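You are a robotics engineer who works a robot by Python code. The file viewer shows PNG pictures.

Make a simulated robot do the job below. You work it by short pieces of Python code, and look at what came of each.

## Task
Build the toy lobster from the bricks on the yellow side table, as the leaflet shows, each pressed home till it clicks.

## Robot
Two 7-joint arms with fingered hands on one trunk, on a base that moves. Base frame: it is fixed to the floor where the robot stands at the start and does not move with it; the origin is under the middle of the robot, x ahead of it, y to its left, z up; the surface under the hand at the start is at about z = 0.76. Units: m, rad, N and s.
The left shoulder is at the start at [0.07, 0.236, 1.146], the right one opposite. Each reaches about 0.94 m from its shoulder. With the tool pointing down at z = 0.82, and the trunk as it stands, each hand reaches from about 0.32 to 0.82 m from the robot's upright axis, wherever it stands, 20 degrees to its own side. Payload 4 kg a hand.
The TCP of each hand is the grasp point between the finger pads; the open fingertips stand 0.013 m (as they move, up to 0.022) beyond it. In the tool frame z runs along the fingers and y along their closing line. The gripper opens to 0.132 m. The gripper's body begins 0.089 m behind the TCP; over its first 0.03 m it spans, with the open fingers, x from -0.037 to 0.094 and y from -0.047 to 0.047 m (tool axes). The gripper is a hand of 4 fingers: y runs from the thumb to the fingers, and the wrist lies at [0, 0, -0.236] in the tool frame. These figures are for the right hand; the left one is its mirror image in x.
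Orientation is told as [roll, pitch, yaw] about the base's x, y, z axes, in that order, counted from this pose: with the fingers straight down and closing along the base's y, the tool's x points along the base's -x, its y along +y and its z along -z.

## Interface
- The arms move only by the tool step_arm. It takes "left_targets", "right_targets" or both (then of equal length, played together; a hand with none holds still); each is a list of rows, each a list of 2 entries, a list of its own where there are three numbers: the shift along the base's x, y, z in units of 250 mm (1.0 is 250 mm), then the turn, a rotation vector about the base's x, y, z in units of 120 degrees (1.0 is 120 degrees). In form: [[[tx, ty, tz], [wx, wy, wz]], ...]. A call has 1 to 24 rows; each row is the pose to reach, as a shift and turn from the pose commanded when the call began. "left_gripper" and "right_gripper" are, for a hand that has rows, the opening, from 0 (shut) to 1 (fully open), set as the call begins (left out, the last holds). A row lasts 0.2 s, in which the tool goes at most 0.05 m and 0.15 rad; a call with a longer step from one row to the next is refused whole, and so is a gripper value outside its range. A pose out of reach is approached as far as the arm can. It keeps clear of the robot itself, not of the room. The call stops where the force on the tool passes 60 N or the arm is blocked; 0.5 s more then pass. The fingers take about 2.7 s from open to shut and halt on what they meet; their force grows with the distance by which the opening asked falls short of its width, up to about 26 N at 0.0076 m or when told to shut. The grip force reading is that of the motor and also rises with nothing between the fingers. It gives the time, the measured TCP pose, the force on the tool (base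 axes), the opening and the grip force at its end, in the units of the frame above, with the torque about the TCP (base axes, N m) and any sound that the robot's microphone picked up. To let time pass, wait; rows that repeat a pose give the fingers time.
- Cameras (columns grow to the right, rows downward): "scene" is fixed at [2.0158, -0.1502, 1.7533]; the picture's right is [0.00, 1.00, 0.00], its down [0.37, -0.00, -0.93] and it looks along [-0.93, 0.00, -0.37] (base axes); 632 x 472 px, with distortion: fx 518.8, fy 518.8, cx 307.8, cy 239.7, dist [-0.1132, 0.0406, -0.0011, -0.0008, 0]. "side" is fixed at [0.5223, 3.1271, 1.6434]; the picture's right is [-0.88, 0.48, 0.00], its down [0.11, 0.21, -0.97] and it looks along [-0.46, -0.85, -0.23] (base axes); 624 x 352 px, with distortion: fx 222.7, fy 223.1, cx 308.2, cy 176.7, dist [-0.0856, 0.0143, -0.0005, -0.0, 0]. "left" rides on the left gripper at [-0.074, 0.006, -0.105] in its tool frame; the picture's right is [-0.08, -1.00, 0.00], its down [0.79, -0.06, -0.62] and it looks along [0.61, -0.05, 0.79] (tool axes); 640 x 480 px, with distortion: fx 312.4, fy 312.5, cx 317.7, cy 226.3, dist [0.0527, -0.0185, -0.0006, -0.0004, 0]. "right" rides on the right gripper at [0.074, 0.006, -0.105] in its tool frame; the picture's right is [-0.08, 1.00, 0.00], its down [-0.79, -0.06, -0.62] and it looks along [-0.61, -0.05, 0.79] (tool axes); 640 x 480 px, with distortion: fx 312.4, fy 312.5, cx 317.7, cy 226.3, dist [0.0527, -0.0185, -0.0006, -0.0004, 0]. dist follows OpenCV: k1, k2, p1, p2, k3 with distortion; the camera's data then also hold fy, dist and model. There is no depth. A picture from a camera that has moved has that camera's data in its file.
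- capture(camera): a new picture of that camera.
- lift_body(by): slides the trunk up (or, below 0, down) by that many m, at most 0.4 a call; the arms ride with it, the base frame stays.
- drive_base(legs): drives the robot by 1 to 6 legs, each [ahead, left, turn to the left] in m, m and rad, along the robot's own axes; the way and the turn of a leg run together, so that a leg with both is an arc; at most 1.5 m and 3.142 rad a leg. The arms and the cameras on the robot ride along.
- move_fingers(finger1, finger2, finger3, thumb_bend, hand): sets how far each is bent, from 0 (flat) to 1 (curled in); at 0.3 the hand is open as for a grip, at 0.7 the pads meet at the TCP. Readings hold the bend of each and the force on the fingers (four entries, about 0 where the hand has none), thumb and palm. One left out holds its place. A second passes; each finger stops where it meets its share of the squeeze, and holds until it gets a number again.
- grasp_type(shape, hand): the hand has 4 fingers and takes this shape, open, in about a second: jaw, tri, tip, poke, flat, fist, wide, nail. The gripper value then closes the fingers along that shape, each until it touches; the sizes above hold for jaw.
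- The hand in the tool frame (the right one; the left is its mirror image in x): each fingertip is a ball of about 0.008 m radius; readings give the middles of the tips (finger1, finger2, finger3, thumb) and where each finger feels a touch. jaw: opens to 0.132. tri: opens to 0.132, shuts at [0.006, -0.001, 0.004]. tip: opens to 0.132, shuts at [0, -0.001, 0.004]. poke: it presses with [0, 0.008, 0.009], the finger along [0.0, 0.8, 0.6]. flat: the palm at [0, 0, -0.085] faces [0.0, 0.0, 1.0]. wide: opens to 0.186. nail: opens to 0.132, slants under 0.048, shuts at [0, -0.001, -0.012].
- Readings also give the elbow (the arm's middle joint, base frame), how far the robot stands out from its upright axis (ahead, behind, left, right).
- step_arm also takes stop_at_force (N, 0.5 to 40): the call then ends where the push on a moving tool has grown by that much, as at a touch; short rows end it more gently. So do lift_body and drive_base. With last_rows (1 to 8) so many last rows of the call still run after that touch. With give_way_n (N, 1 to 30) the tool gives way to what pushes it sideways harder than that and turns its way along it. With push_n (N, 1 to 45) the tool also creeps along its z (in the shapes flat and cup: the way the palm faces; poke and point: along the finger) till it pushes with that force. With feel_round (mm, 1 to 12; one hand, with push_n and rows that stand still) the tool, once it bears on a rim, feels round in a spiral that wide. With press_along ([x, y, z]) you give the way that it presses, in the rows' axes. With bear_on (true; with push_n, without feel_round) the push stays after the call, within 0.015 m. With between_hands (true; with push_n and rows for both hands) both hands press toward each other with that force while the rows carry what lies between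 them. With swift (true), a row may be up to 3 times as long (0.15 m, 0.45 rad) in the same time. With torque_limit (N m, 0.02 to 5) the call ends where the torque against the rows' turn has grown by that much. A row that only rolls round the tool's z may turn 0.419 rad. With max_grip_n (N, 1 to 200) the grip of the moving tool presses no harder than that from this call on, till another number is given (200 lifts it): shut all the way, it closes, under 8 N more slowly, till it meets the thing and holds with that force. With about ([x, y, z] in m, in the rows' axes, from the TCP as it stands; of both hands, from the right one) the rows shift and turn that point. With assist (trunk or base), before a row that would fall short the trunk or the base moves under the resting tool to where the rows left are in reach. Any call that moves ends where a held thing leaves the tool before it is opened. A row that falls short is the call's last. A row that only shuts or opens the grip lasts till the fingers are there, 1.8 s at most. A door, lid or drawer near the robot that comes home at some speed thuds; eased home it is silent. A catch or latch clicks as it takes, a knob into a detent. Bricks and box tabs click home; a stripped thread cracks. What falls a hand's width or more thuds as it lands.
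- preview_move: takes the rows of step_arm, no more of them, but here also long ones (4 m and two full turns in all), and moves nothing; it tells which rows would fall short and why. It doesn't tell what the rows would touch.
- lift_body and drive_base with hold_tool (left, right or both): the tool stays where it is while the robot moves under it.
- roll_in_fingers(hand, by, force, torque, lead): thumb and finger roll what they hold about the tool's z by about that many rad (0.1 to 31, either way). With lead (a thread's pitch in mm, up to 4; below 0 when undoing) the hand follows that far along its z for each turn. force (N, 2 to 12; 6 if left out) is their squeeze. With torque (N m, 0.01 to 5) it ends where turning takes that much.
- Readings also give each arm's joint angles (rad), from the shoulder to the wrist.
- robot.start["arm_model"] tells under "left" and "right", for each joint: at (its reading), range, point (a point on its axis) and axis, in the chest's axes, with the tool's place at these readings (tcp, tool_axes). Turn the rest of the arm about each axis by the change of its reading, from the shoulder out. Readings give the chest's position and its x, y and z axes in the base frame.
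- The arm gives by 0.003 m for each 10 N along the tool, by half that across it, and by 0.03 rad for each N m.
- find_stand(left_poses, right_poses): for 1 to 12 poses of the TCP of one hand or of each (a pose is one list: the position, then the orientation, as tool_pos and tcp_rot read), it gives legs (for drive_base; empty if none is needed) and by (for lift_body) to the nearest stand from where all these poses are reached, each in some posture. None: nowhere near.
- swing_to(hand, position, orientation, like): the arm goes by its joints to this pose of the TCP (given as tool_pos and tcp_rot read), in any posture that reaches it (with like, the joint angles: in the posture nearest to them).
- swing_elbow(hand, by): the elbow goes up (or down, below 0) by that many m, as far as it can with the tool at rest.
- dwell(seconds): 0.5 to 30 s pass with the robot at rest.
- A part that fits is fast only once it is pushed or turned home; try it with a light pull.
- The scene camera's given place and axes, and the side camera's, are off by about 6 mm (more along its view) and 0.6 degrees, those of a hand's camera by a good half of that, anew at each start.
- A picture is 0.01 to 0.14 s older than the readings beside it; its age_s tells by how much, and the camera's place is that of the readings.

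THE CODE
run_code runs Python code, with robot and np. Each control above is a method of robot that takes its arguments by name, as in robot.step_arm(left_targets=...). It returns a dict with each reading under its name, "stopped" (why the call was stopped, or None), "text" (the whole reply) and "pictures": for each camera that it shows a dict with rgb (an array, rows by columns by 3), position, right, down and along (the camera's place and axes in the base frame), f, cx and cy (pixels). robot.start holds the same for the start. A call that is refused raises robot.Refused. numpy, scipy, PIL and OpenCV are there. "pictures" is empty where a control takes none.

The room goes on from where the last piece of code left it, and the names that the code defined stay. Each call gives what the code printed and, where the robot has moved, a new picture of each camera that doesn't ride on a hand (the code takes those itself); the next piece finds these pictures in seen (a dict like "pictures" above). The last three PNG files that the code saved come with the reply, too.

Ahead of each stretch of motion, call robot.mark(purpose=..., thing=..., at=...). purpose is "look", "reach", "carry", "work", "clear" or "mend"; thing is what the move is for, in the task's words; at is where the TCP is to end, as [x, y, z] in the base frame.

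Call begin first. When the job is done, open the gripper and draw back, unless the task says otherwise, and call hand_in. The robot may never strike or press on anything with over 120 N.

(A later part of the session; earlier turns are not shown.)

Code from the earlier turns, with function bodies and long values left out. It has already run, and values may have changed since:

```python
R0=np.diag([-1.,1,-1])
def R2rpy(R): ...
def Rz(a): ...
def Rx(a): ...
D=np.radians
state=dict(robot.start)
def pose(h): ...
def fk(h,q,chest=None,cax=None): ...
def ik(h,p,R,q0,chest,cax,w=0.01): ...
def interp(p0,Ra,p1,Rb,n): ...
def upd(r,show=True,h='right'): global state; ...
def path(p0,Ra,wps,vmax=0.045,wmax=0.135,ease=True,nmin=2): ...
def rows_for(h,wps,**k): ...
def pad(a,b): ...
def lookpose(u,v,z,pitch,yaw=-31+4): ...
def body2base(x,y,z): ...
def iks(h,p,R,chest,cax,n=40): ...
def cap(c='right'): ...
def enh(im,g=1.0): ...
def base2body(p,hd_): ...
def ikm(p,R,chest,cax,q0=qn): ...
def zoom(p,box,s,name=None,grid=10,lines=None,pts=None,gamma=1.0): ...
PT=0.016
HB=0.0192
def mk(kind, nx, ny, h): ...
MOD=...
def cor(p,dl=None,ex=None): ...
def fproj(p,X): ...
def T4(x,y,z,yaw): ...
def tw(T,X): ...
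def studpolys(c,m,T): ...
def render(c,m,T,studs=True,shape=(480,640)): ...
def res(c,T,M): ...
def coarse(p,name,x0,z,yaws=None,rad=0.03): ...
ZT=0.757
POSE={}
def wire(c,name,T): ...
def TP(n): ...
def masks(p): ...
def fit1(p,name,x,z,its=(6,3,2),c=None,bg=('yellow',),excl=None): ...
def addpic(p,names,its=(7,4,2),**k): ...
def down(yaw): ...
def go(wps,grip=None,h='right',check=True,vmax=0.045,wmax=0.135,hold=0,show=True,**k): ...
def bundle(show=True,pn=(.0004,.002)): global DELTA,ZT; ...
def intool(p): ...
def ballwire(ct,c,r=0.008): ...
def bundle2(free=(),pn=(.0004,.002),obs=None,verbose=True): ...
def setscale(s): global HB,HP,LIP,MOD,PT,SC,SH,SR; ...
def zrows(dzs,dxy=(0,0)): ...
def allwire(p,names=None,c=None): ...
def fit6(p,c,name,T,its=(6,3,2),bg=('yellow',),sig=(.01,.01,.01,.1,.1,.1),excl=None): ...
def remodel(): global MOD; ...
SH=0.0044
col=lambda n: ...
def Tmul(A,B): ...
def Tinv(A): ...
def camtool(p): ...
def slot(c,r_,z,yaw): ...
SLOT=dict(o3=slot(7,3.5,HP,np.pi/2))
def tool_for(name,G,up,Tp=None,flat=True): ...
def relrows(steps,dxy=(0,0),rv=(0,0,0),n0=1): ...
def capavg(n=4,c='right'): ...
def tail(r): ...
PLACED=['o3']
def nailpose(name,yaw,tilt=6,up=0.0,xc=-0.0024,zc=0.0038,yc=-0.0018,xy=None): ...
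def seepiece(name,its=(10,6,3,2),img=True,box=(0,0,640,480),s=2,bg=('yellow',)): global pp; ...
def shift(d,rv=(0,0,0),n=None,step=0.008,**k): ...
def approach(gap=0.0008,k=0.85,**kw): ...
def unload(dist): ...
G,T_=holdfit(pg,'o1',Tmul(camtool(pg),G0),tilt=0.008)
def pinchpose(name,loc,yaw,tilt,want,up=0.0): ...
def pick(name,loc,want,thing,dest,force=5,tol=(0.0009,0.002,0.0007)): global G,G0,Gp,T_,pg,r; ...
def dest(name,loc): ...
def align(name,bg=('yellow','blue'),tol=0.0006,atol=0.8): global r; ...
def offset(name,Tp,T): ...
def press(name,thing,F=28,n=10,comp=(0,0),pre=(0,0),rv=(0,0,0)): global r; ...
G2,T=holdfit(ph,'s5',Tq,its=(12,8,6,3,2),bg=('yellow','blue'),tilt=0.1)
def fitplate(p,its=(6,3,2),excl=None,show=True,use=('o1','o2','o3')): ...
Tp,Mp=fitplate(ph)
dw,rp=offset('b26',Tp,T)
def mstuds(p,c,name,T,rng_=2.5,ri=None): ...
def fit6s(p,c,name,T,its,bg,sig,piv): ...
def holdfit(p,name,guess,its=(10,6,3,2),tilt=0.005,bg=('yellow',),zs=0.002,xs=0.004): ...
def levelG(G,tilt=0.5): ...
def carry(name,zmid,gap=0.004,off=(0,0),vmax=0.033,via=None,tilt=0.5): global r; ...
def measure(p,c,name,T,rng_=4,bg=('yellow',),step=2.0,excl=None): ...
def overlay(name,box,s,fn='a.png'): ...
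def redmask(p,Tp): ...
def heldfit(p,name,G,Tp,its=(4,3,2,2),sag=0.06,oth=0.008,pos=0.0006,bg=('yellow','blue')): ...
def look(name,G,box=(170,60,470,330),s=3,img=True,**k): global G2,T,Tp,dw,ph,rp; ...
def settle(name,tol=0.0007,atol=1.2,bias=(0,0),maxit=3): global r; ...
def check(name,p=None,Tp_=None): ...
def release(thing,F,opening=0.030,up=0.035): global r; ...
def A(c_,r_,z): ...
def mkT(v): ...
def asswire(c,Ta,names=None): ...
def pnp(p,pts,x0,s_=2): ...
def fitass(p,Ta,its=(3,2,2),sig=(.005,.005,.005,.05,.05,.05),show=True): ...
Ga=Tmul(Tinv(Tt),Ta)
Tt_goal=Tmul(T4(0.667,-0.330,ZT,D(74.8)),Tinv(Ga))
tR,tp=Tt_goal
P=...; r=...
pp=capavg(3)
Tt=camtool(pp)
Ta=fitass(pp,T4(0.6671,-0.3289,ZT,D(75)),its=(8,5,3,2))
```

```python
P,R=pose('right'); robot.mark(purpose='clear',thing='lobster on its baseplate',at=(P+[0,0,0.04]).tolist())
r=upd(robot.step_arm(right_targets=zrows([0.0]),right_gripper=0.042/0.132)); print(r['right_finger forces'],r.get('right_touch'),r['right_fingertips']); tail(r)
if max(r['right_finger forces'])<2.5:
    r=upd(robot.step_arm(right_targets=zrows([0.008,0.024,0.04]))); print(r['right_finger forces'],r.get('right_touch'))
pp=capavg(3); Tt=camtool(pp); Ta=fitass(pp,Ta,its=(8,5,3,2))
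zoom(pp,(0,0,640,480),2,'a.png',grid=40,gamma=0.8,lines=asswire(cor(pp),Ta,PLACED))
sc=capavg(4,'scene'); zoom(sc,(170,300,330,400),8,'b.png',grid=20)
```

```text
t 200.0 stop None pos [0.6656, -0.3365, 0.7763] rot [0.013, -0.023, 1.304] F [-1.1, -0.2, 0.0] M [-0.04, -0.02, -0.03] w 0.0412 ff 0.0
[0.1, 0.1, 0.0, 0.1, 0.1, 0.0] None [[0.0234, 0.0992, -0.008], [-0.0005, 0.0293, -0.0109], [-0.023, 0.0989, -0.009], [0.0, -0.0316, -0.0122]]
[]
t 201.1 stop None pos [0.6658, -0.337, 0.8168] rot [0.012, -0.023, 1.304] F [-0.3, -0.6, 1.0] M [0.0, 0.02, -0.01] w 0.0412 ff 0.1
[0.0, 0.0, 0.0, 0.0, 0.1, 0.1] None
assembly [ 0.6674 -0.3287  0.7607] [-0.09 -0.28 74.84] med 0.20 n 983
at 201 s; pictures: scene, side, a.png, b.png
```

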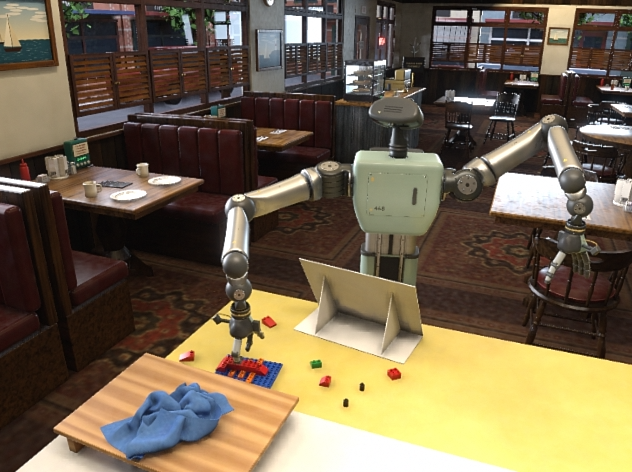

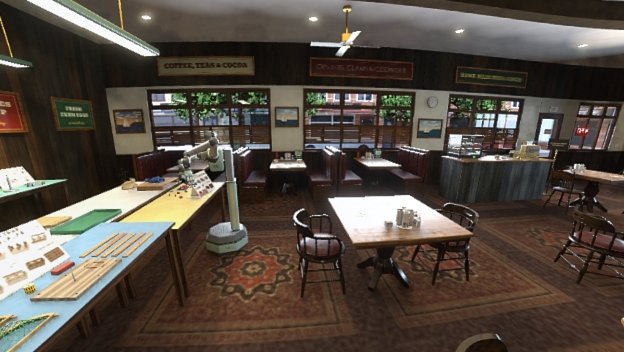

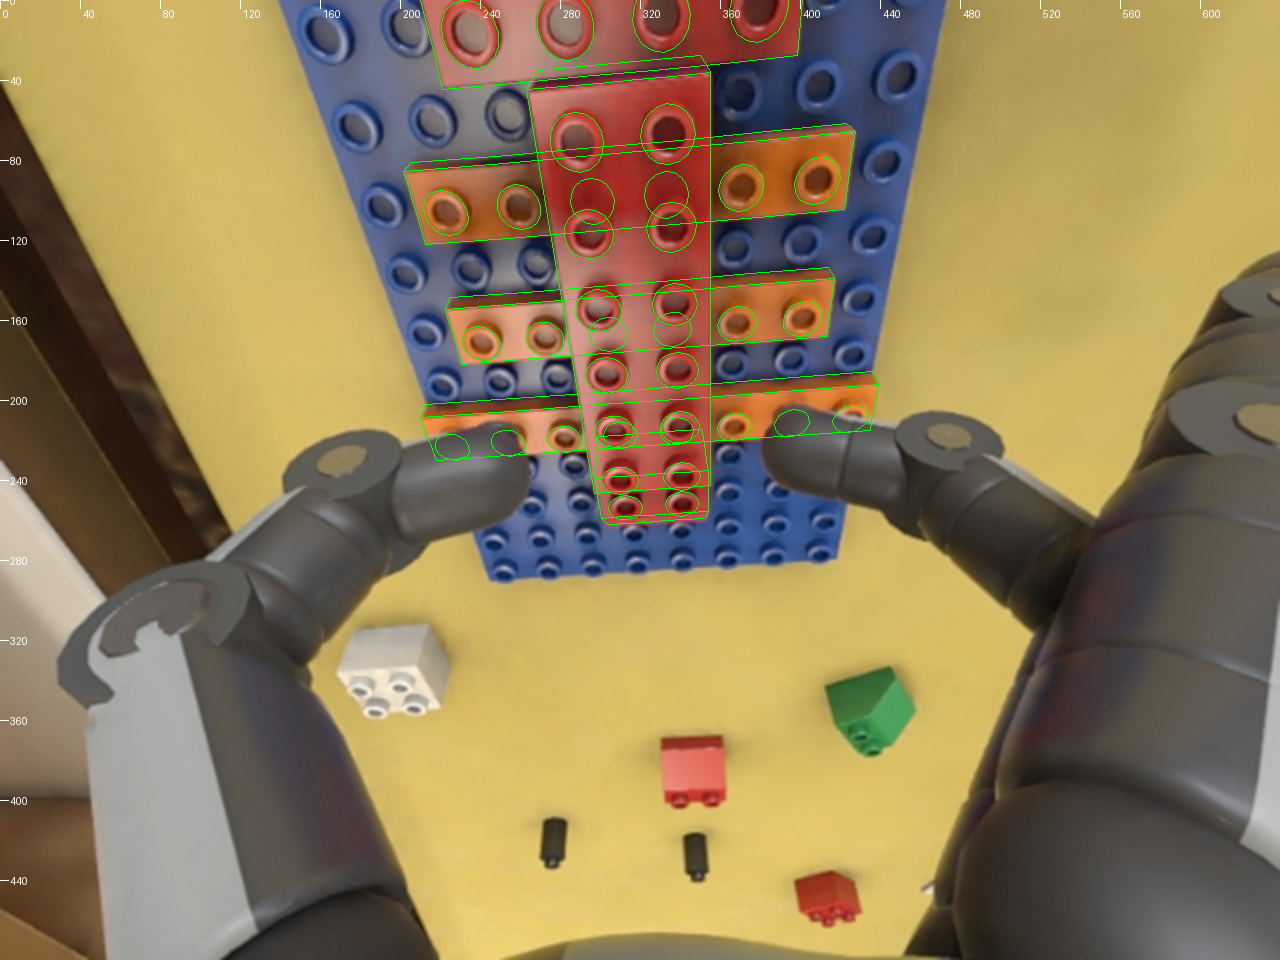

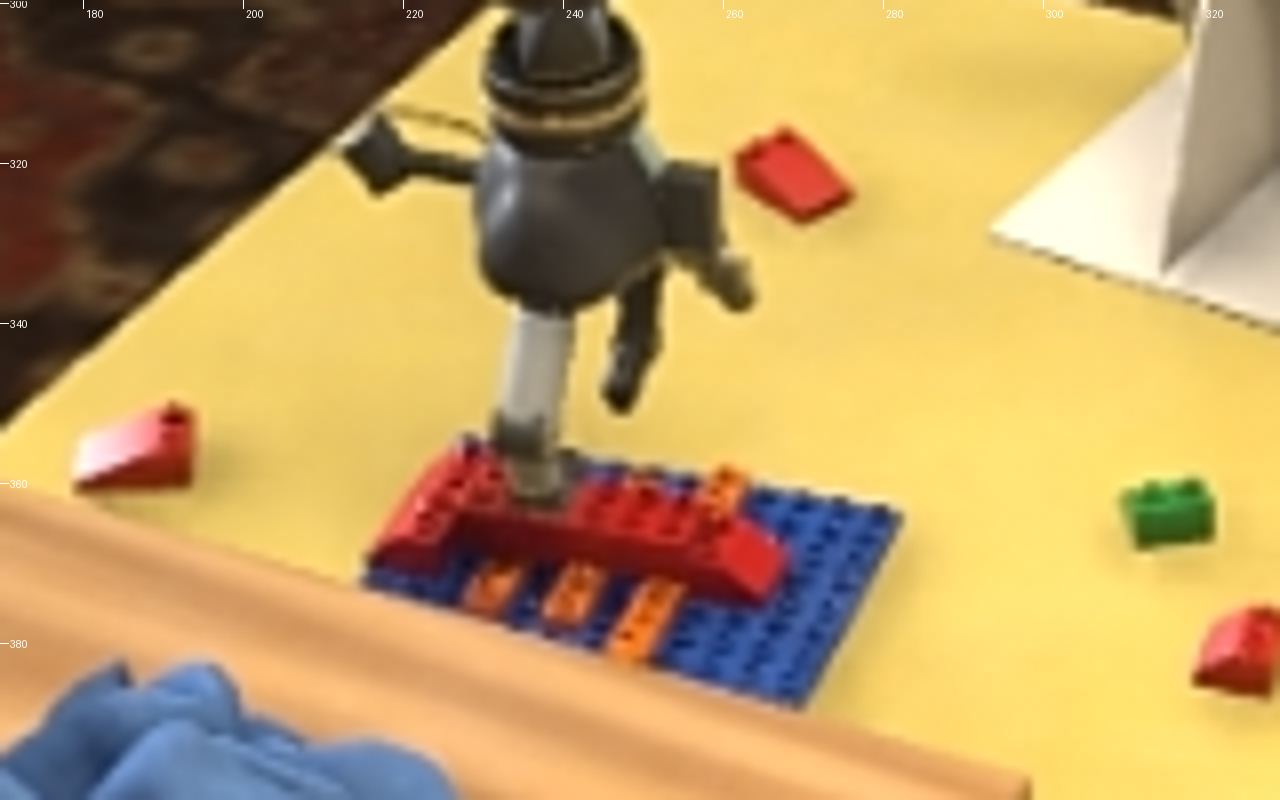

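```python
POSE['plate']=np.array([0.6672,-0.3287,D(74.84)])
name='s2'; loc=np.array([-PT,0,HB]); want=np.array([0.005,-0.0015,-0.002])
tp,tR=pinchpose('s2',loc,POSE['s2'][2],-2.5,want,up=0.022)
robot.mark(purpose='reach',thing='red claw slope',at=(tp-[0,0,0.022]).round(4).tolist())
P,R=pose('right')
r=go([(np.r_[tp[:2]+(P[:2]-tp[:2])*0.1,0.818],tR),(tp,tR)],grip=0.030,vmax=0.04)
print(r['right_finger forces'],r.get('right_touch'),r['right_fingertips'])
Gp,T_=seepiece('s2')
```

```text
t 203.4 stop None pos [0.3846, -0.3002, 0.7994] rot [-0.041, 0.001, 0.881] F [0.3, 1.0, 0.2] M [-0.03, -0.02, -0.06] w 0.0298 ff 0.1
[0.1, 0.0, 0.1, 0.1, 0.0, 0.0] None [[0.0229, 0.1026, -0.0117], [-0.0005, 0.0237, -0.0112], [-0.0231, 0.0986, -0.0077], [0.0001, -0.0246, -0.0132]]
s2 pinch in tool [ 6.3  4.7 20.1] rpy [ 2.3  0.1 -7. ] sd [0.12 0.14 0.26] [0.2 0.2 0.4] med 0.15 n 48
s2 moved [-5.2  0.1 -6.4]
at 203 s; pictures: scene, side, a.png
```

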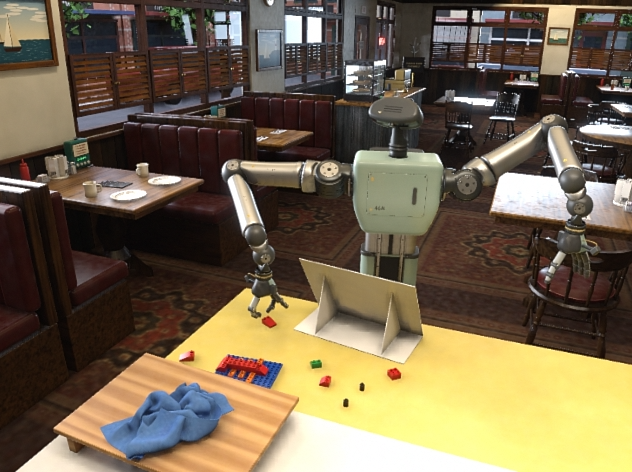

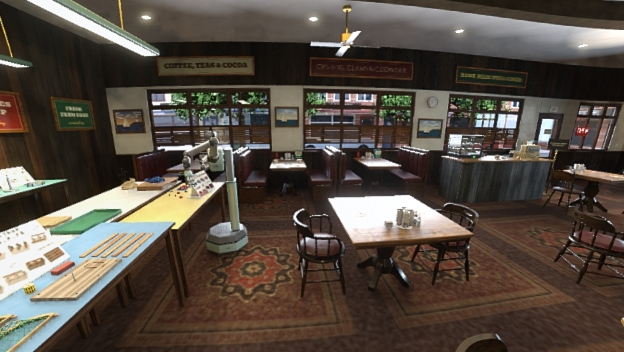

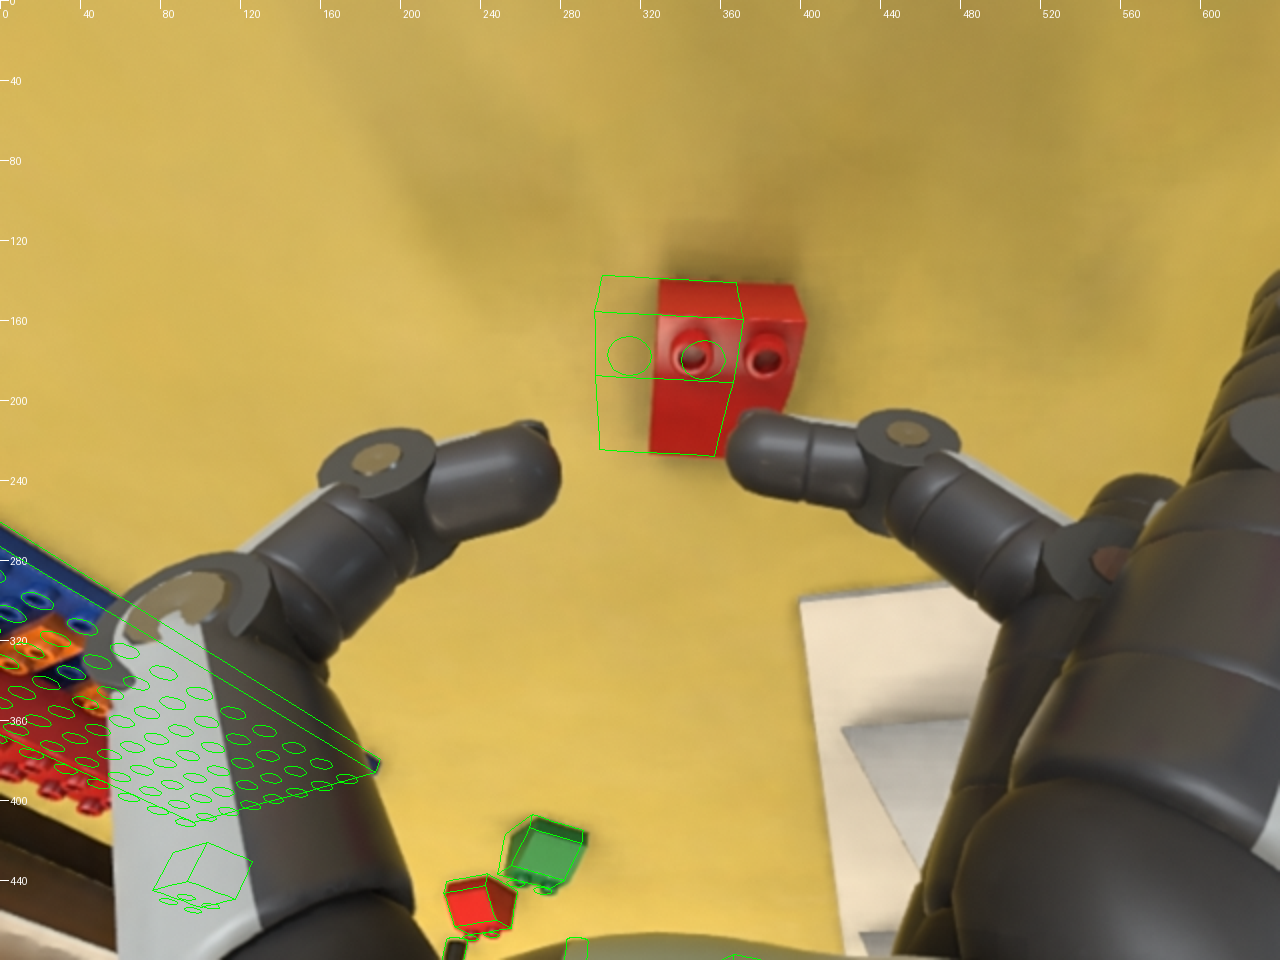

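```python
x=POSE['s2'].copy(); x[:2]+=0.0135*np.array([-np.sin(x[2]),np.cos(x[2])]); POSE['s2']=x
Gp,T_=seepiece('s2',box=(240,80,460,280),s=5); print(POSE['s2'],np.degrees(POSE['s2'][2]))
```

```text
s2 pinch in tool [ 4.3 19.1 20.3] rpy [ 2.4 -0.2 -6.4] sd [0.06 0.12 0.24] [0.1 0.1 0.1] med 0.20 n 163
s2 moved [ 0.  -0.2 -0.1]
[ 0.3777 -0.2796  0.7654] 43.85220557344836
at 203 s; pictures: a.png
```

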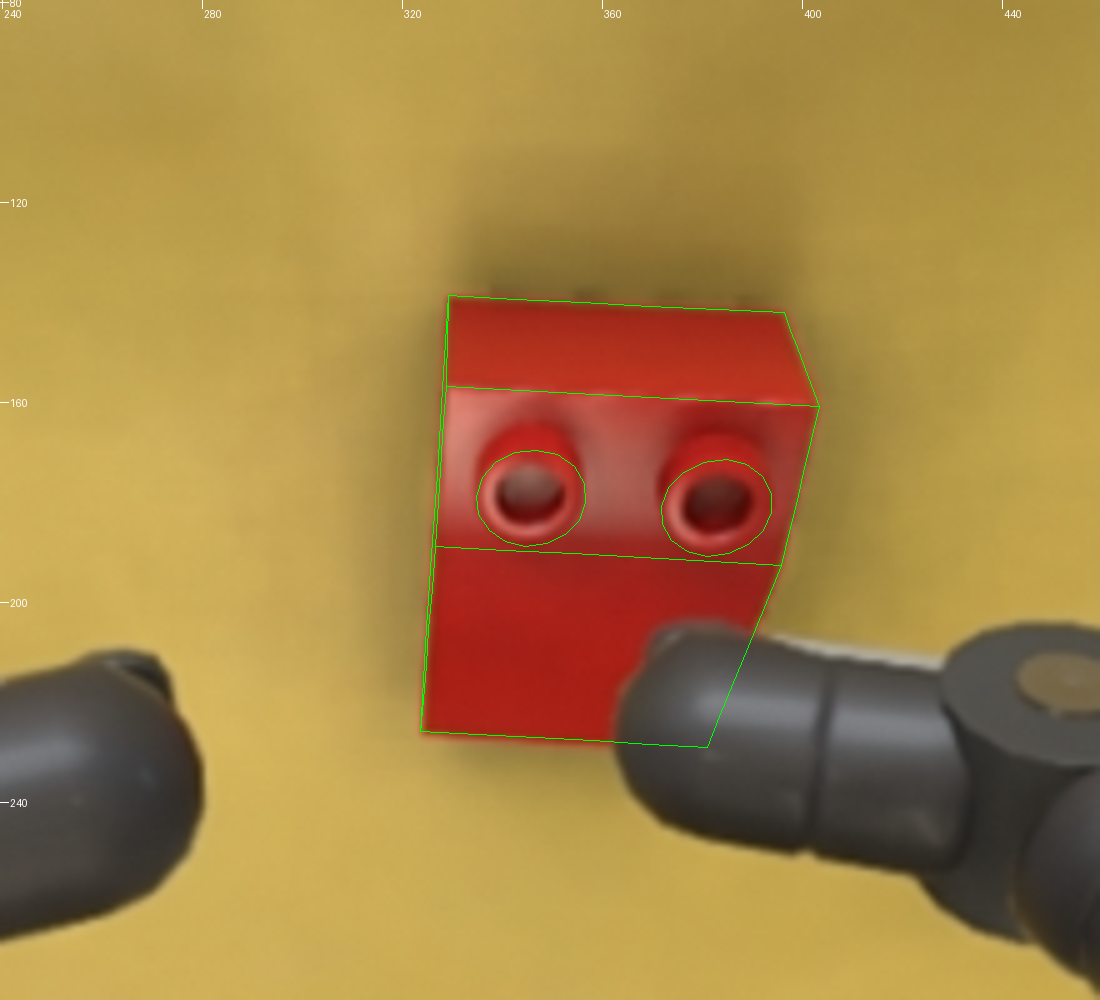

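```python
want=np.array([0.004,-0.0015,-0.002])
tp,tR=pinchpose('s2',loc,POSE['s2'][2],-2.5,want,up=0.010)
robot.mark(purpose='reach',thing='red claw slope',at=(tp-[0,0,0.010]).round(4).tolist())
r=go([(tp,tR)],vmax=0.015)
Gp,T_=seepiece('s2',img=False)
pick('s2',loc,want,'red claw slope',dest('s2',loc),force=7)
```

```text
t 204.4 stop None pos [0.3672, -0.2842, 0.7871] rot [-0.044, -0.001, 0.766] F [0.4, 0.4, 0.0] M [-0.01, 0.0, -0.03] w 0.0298 ff 0.1
s2 pinch in tool [ 4.7 -3.3  7.5] rpy [ 2.6 -0.4  0. ] sd [0.08 0.06 0.17] [0.1 0.1 0.1] med 0.15 n 184
s2 moved [1.  0.2 0.1]
t 205.5 stop None pos [0.3692, -0.2858, 0.7761] rot [-0.044, -0.002, 0.768] F [-0.2, 0.6, 0.2] M [-0.02, 0.01, 0.01] w 0.0298 ff 0.0
s2 pinch in tool [ 4.2 -2.1 -2.3] rpy [ 2.5 -0.4  0. ] sd [0.08 0.06 0.16] [0.1 0.1 0.1] med 0.20 n 181
s2 moved [ 0.  -1.4  0.1]
err [ 0.2 -0.6 -0.3]
t 207.1 stop None pos [0.3686, -0.285, 0.7777] rot [-0.044, -0.002, 0.768] F [-0.5, 0.5, 0.5] M [0.01, -0.01, -0.02] w 0.018 ff 3.1
[0.0, 2.9, 0.0, 0.1, 2.9, 0.1] [None, [0.0038, 0.0104, -0.0039], None, [0.0041, -0.0139, -0.0043]] [[0.0226, 0.0898, -0.0012], [-0.0006, 0.0161, -0.0114], [-0.0228, 0.0904, -0.0028], [-0.0005, -0.0205, -0.0117]]
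s2 pinch in tool [ 4.  -1.4 -1.3] rpy [ 2.3 -0.9 -0.6] sd [0.08 0.06 0.18] [0.2 0.2 0.1] med 0.15 n 154
t 208.2 stop None pos [0.3688, -0.2868, 0.789] rot [-0.044, -0.004, 0.768] F [0.6, -0.3, -0.9] M [-0.01, -0.01, 0.02] w 0.018 ff 3.2
[0.1, 2.8, 0.0, 0.1, 2.6, 0.0] [None, [0.0035, 0.0102, -0.0041], None, [0.005, -0.0141, -0.0036]]
s2 pinch in tool [ 4.  -1.4 -1.1] rpy [ 2.2 -0.  -0.7] sd [0.08 0.06 0.18] [0.2 0.2 0.1] med 0.12 n 153
at 208 s; pictures: scene, side, a.png
```

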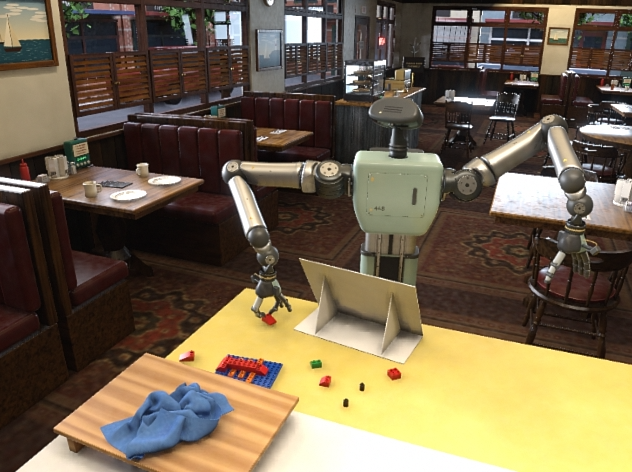

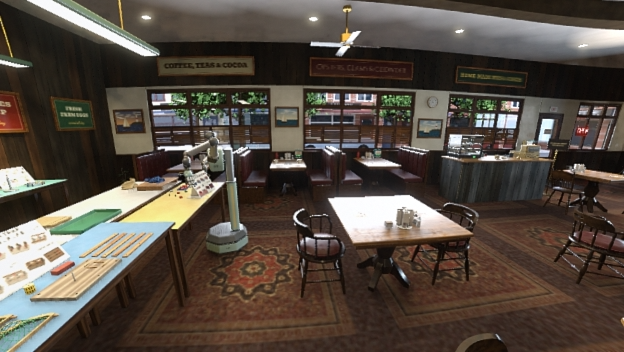

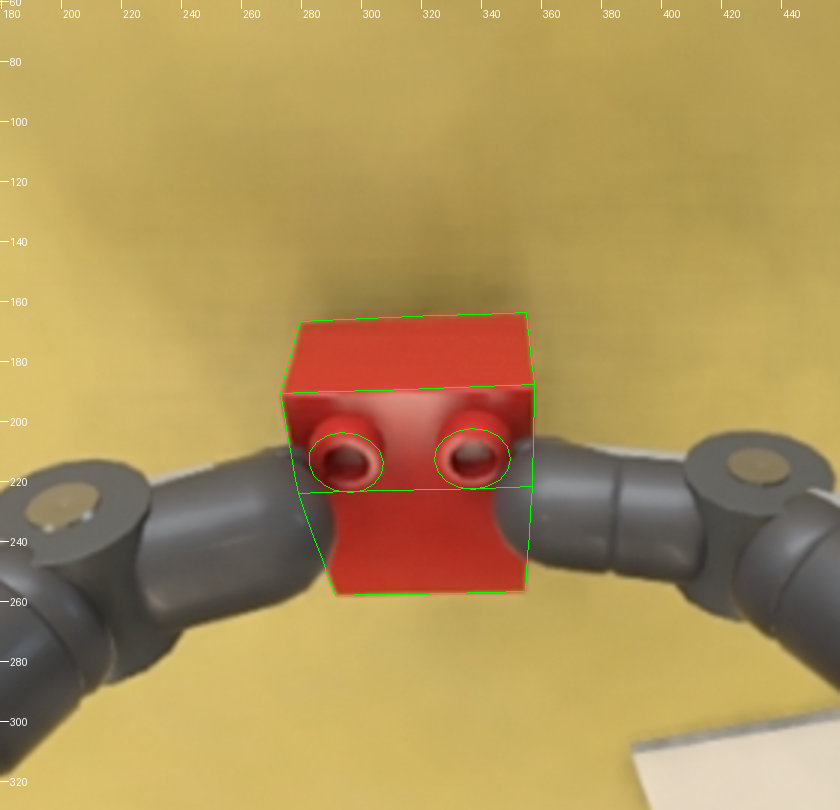

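```python
carry('s2',0.812,gap=0.005,off=(0.003,0))
look('s2',G,box=(140,40,500,340),s=3)
```

```text
[ 0.6321 -0.2709  0.7934] [ 0.5     0.     75.5035]
t 210.8 stop None pos [0.6325, -0.2704, 0.793] rot [0.008, 0.001, 1.309] F [-0.5, -0.3, 0.0] M [-0.03, 0.04, 0.01] w 0.018 ff 2.8
[0.0, 2.5, 0.1, 0.0, 2.4, 0.0] [None, [0.0044, 0.011, -0.0042], None, [0.0045, -0.0151, -0.0038]] [[0.0231, 0.0898, -0.0031], [-0.0006, 0.0161, -0.0114], [-0.0228, 0.0904, -0.0028], [-0.0005, -0.0205, -0.0117]]
plate [ 0.6675 -0.3279  0.7617] [-0.04 -0.09 75.03] sd [0.03 0.04 0.09] med 0.17 n 346
s2 pinch in tool [ 4.5 -1.5 -1.2] rpy [ 2.2  3.6 -0.8] med 0.20 n 150
s2 off slot: pinch [3.59 0.61 8.01] base [2.32 1.31 7.04] low 4.7 rpy [ 2.73  3.77 -0.79]
at 211 s; pictures: scene, side, a.png
```

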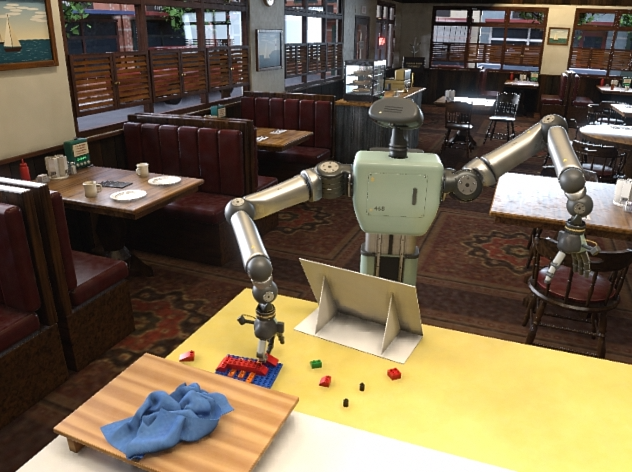

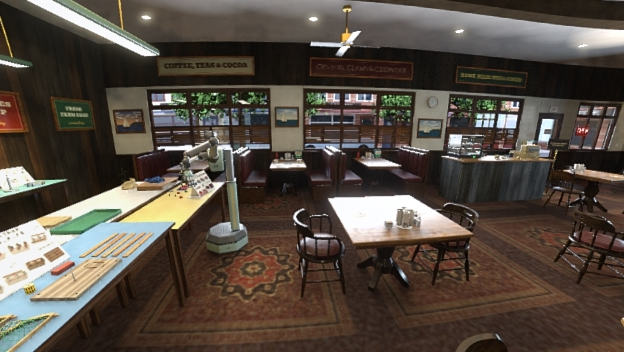

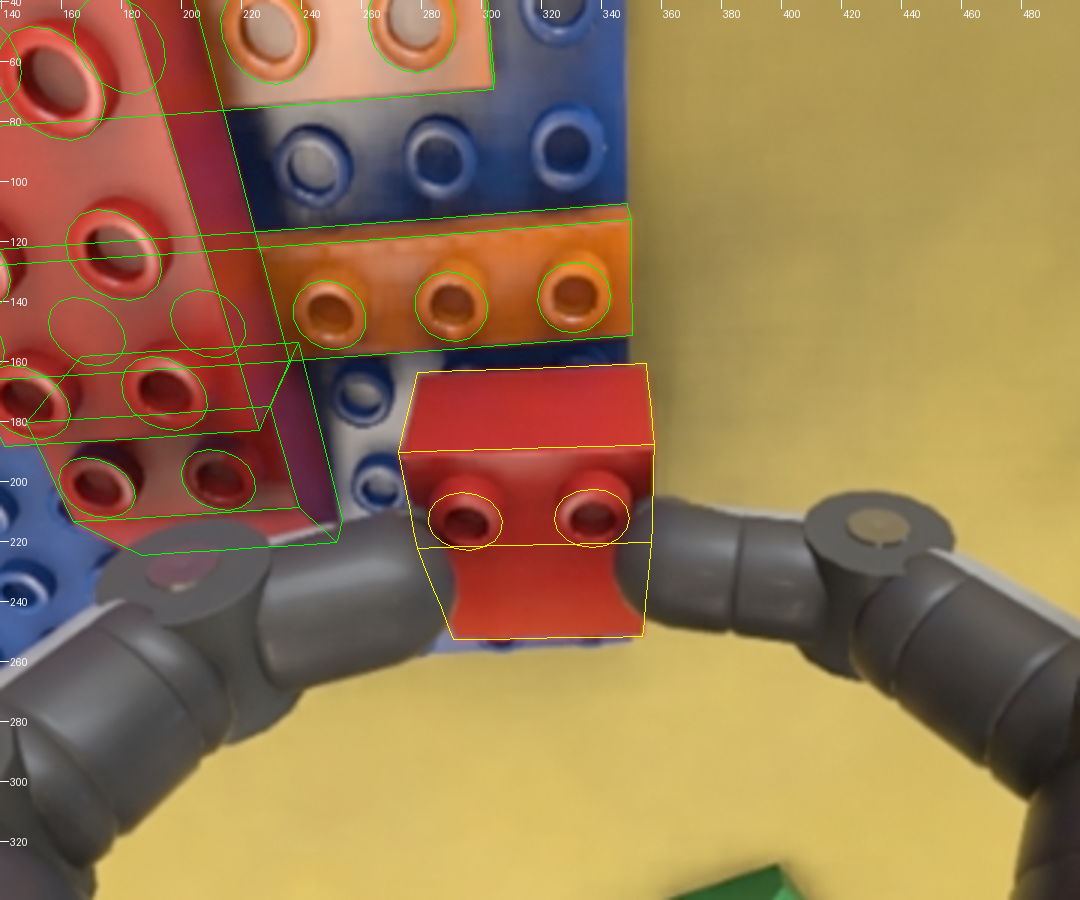

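```python
av=Tp[0][:,0]; bv=Tp[0][:,1]
r=shift(-dw+av*0.0014+np.array([0,0,SH+0.0006]),rv=av*D(-2.2)+np.array([0,0,D(0.7)]),step=0.003)
look('s2',G2,img=False)
ok=settle('s2',bias=(0.0002,0)); print(ok)
overlay('s2',(200,100,440,300),5); print(state['right_finger forces'],state['right_contact_force'])
```

```text
t 211.6 stop None pos [0.6328, -0.2719, 0.7886] rot [-0.028, 0.003, 1.325] F [-0.6, -0.3, -0.8] M [0.0, 0.0, -0.01] w 0.018 ff 2.9
plate [ 0.6673 -0.3281  0.7615] [-0.09  0.01 75.01] sd [0.03 0.04 0.09] med 0.16 n 335
s2 pinch in tool [ 4.6 -1.5 -1.6] rpy [ 2.   2.  -0.8] med 0.21 n 127
s2 off slot: pinch [ 1.36 -0.04  5.86] base [0.61 0.18 5.27] low 4.2 rpy [0.56 2.22 0.11]
t 212.2 stop None pos [0.6313, -0.2721, 0.789] rot [-0.028, 0.003, 1.325] F [0.6, 0.0, 0.4] M [-0.01, 0.02, 0.0] w 0.018 ff 2.7
plate [ 0.6678 -0.3291  0.7604] [-0.06  0.01 75.11] sd [0.03 0.04 0.09] med 0.17 n 339
s2 pinch in tool [ 4.6 -1.5 -1.8] rpy [ 1.6  0.7 -0.9] med 0.19 n 127
s2 off slot: pinch [0.41 0.1  4.9 ] base [0.11 0.06 4.65] low 4.3 rpy [-0.02  0.89 -0.14]
True
[0.0, 2.4, 0.0, 0.0, 2.7, 0.0] [0.6, 0.0, 0.4]
at 212 s; pictures: scene, side, a.png
```

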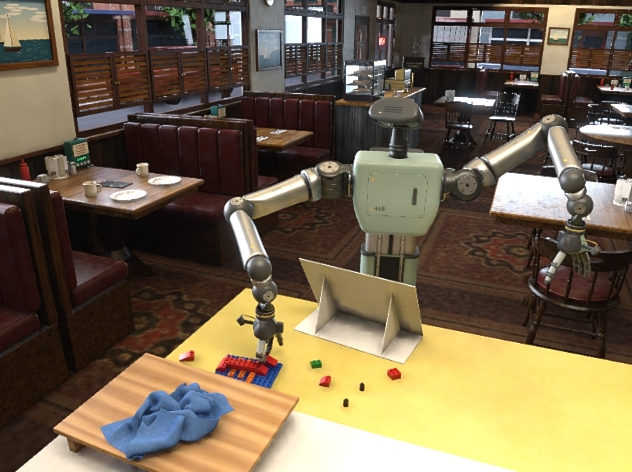

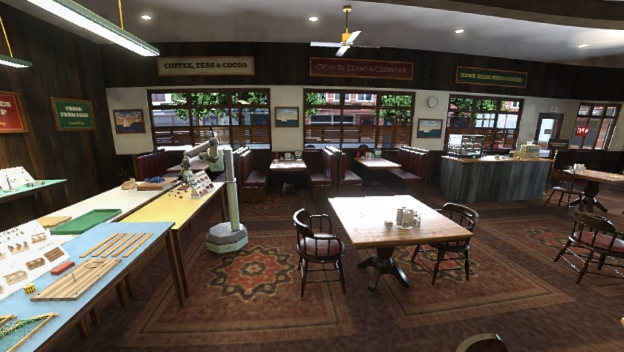

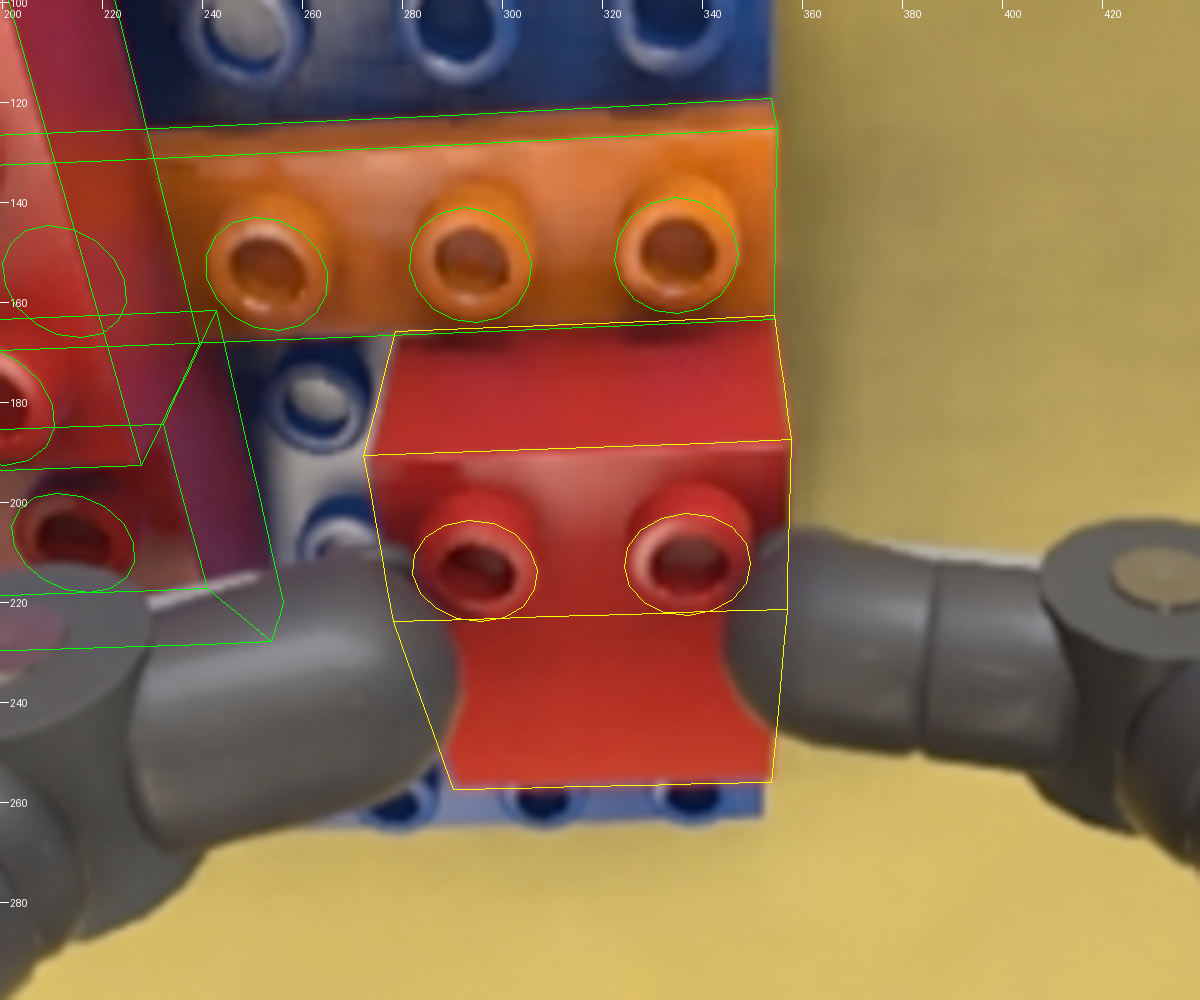

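```python
press('s2','red claw slope',F=20,n=8)
print(r['right_fingertips'])
ph=capavg(3); Tp,_=fitplate(ph); check('s2')
T=Tmul(Tp,SLOT['s2']); overlay('s2',(180,80,460,320),4)
```

```text
t 214.2 stop None pos [0.631, -0.2744, 0.7792] rot [-0.031, 0.004, 1.323] F [-2.9, -2.4, 18.0] M [0.05, 0.01, 0.02] w 0.023 ff 7.0
[0.1, 19.7, 0.1, 0.0, 14.6, 0.0] [None, [-0.0005, 0.0128, -0.0055], None, [0.0015, -0.0133, -0.0058]]
[]
[[0.0235, 0.0777, 0.0042], [0.0002, 0.0168, -0.0128], [-0.0226, 0.0784, 0.0029], [0.0, -0.0216, -0.0138]]
plate [ 0.6675 -0.3283  0.7616] [-0.05 -0.01 75.2 ] sd [0.03 0.04 0.1 ] med 0.16 n 342
s2 pinch in tool [ 4.9 -1.  -5.3] rpy [ 1.8 -4.1 -0.8] med 0.16 n 132
s2 off slot: pinch [-0.86  0.02  0.33] base [0.41 0.   1.45] low -0.2 rpy [ 0.04 -3.92 -0.09]
at 214 s; pictures: scene, side, a.png
```

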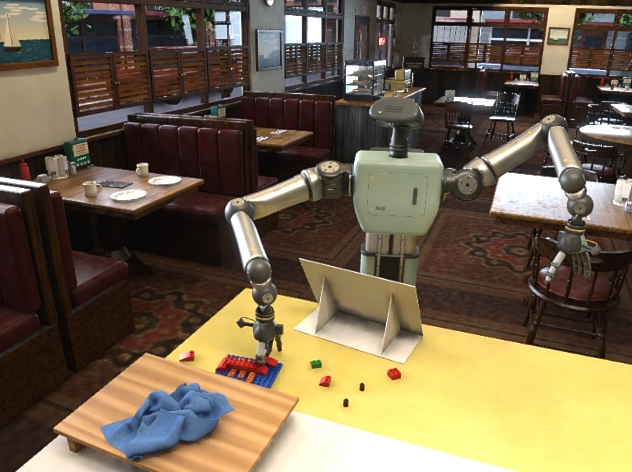

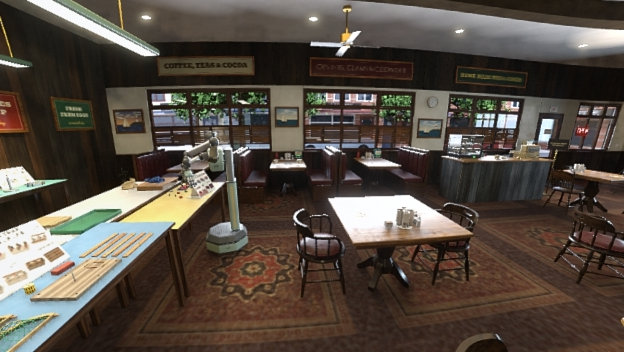

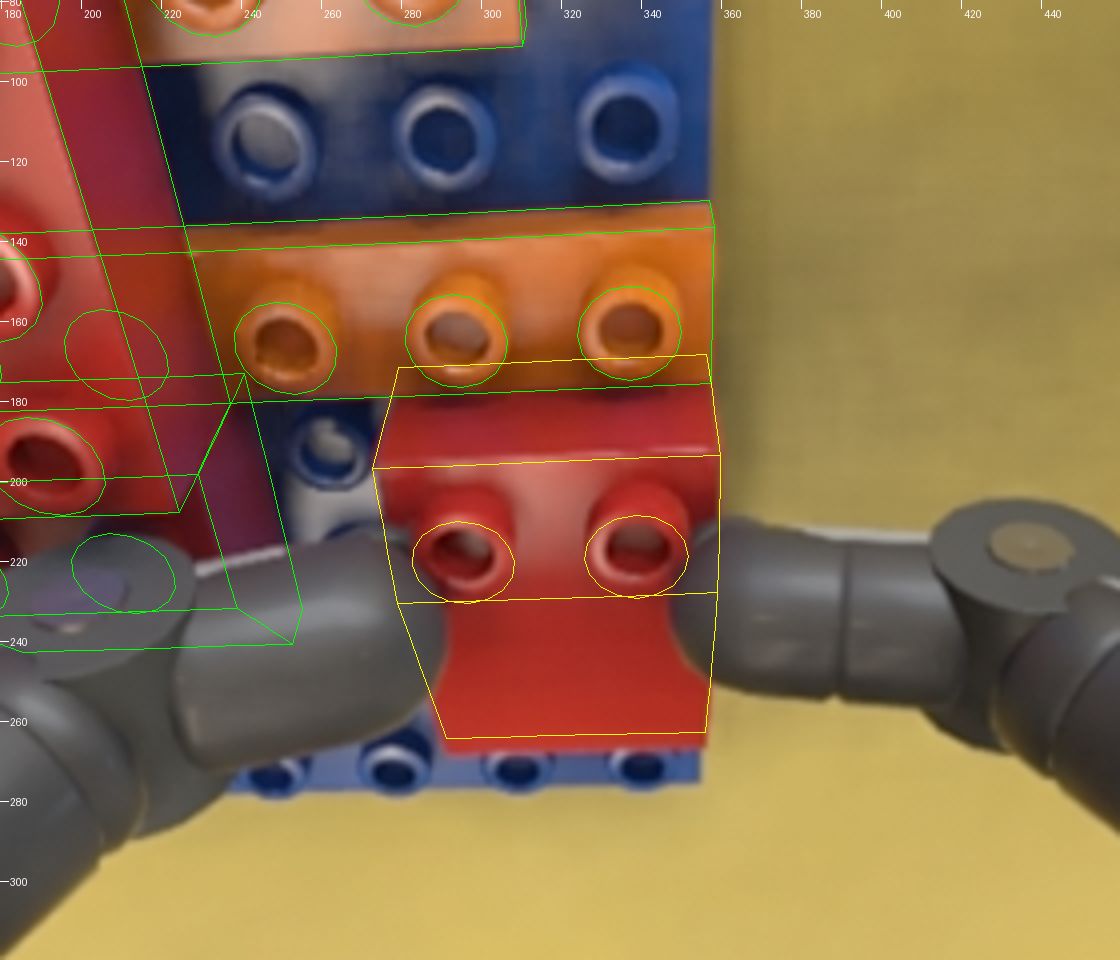

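```python
def thumbover(name,Tp,xl,zl,tilt=0.0):
    """go from the pinch to the thumb's nail 4 mm over the local point (xl,0,zl) of the placed slope"""
    global r
    P,R=pose('right'); rp_=R2rpy(R); tR=Rz(rp_[2])@Rx(D(tilt))@R0
    Tsl=Tmul(Tp,SLOT[name]); X=tw(Tsl,np.array([xl,0,zl])); X[2]=ZT+SLOT[name][1][2]+zl
    tp=X-tR@np.array([0,-0.0205,-0.004])+[0,0,0.005]
    r=go([(P+[0,0,0.002],R),(P+[0,0,0.008],R),(np.r_[tp[:2],P[2]+0.007],tR),(tp,tR)],grip=0.031,vmax=0.008)
    print(r['right_finger forces'],r.get('right_touch'),r['right_fingertips'])
robot.mark(purpose='work',thing='red claw slope',at=tw(Tmul(Tp,SLOT['s2']),np.array([0.0105,0.0205,0.008])).round(4).tolist())
r=unload(0.0095); print(r['right_finger forces'],r.get('right_touch'),r['right_fingertips'])
thumbover('s2',Tp,0.0105,0.0116+0.0022+0.002)
ph=capavg(3); Tp,_=fitplate(ph); check('s2')
Tt=camtool(ph)
for t in state['right_fingertips']: print(tw(Tinv(Tmul(Tp,SLOT['s2'])),tw(Tt,np.array(t))).round(4))
T=Tmul(Tp,SLOT['s2']); overlay('s2',(120,60,440,320),4)
```

```text
t 215.0 stop None pos [0.6306, -0.2726, 0.7819] rot [-0.028, 0.003, 1.326] F [-0.5, -1.7, 4.1] M [0.01, 0.02, -0.01] w 0.0197 ff 7.3
[0.0, 8.2, 0.0, 0.0, 7.4, 0.0] [None, [0.0016, 0.0103, -0.0042], None, [0.0019, -0.0149, -0.004]] [[0.0235, 0.0777, 0.0042], [-0.0001, 0.016, -0.0126], [-0.0226, 0.0784, 0.0029], [0.0006, -0.0208, -0.0123]]
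t 216.8 stop None pos [0.6199, -0.2487, 0.7841] rot [-0.004, 0.002, 1.326] F [1.2, 0.3, -0.4] M [0.0, -0.03, 0.01] w 0.0312 ff 0.1
[0.1, 0.0, 0.0, 0.0, 0.0, 0.0] None [[0.0229, 0.1005, -0.0101], [-0.0007, 0.0231, -0.0107], [-0.0235, 0.1018, -0.0113], [0.0, -0.0255, -0.0126]]
plate [ 0.6677 -0.3265  0.7617] [-0.08  0.03 74.98] sd [0.04 0.05 0.16] med 0.10 n 119
s2 pinch in tool [ 24.5 -18.5  -2.3] rpy [-0.3 -4.2 -0.9] med 0.16 n 158
s2 off slot: pinch [-0.63  0.06  0.04] base [ 0.68 -0.08  1.21] low -0.6 rpy [-0.45 -4.07  0.03]
[-0.0168  0.1191  0.0266]
[0.008  0.0421 0.0273]
[0.0296 0.1211 0.0276]
[ 0.0081 -0.0065  0.0293]
at 217 s; pictures: scene, side, a.png
```

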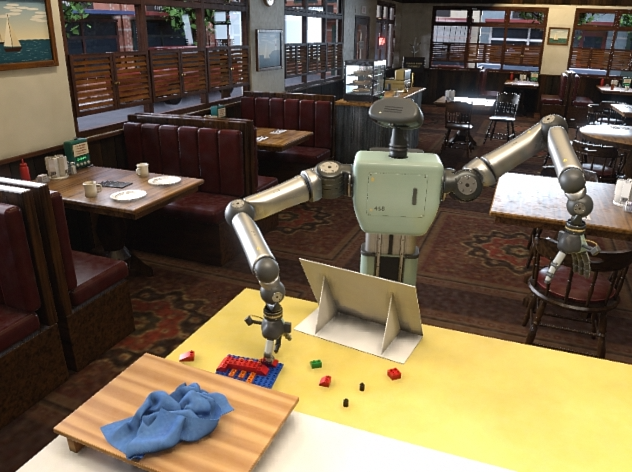

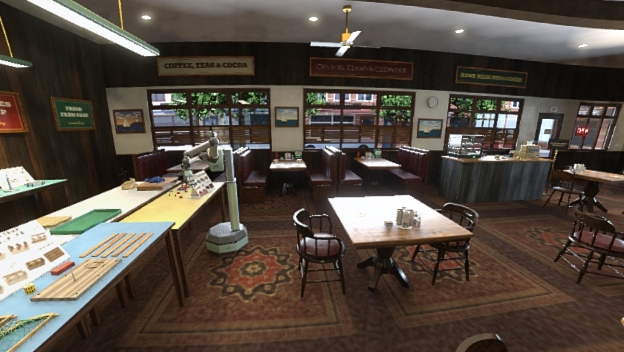

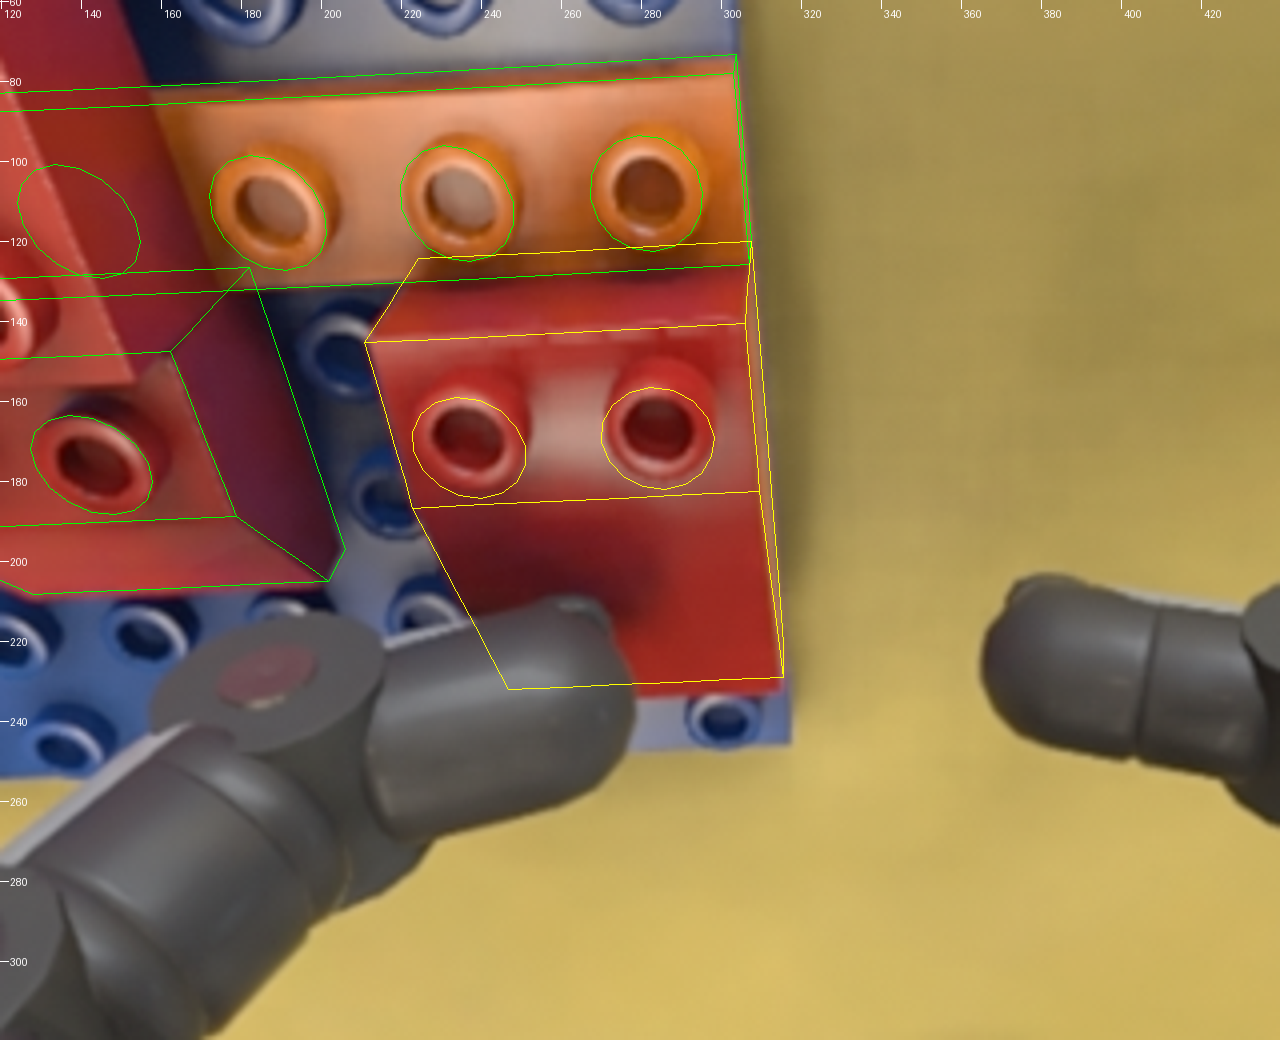

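```python
av=Tp[0][:,0]; bv=Tp[0][:,1]
press('s2','red claw slope',F=24,n=10,pre=(av*0.002+bv*0.001)[:2])
print(r['right_fingertips'])
ph=capavg(3); Tp,_=fitplate(ph); check('s2')
T=Tmul(Tp,SLOT['s2']); overlay('s2',(120,60,440,320),4)
```

```text
t 219.3 stop None pos [0.6238, -0.2428, 0.7745] rot [-0.026, 0.001, 1.326] F [-1.7, 1.8, 27.8] M [-0.27, -0.48, 0.01] w 0.0326 ff 0.1
[0.0, 0.0, 0.0, 0.1, 26.7, 0.1] [None, None, None, [0.006, -0.0182, -0.0054]]
['heard: click']
[[0.0229, 0.1005, -0.0101], [-0.0007, 0.0231, -0.0107], [-0.0235, 0.1011, -0.0113], [-0.001, -0.0221, -0.0139]]
plate [ 0.6674 -0.3257  0.7615] [-0.04 -0.03 74.86] sd [0.04 0.05 0.18] med 0.06 n 92
s2 pinch in tool [ 29.1 -16.2 -11. ] rpy [ 1.2 -1.3 -0.9] med 0.20 n 160
s2 off slot: pinch [-0.05  0.08 -0.02] base [0.35 0.1  0.32] low -0.2 rpy [-0.22 -1.21  0.3 ]
at 219 s; pictures: scene, side, a.png
```

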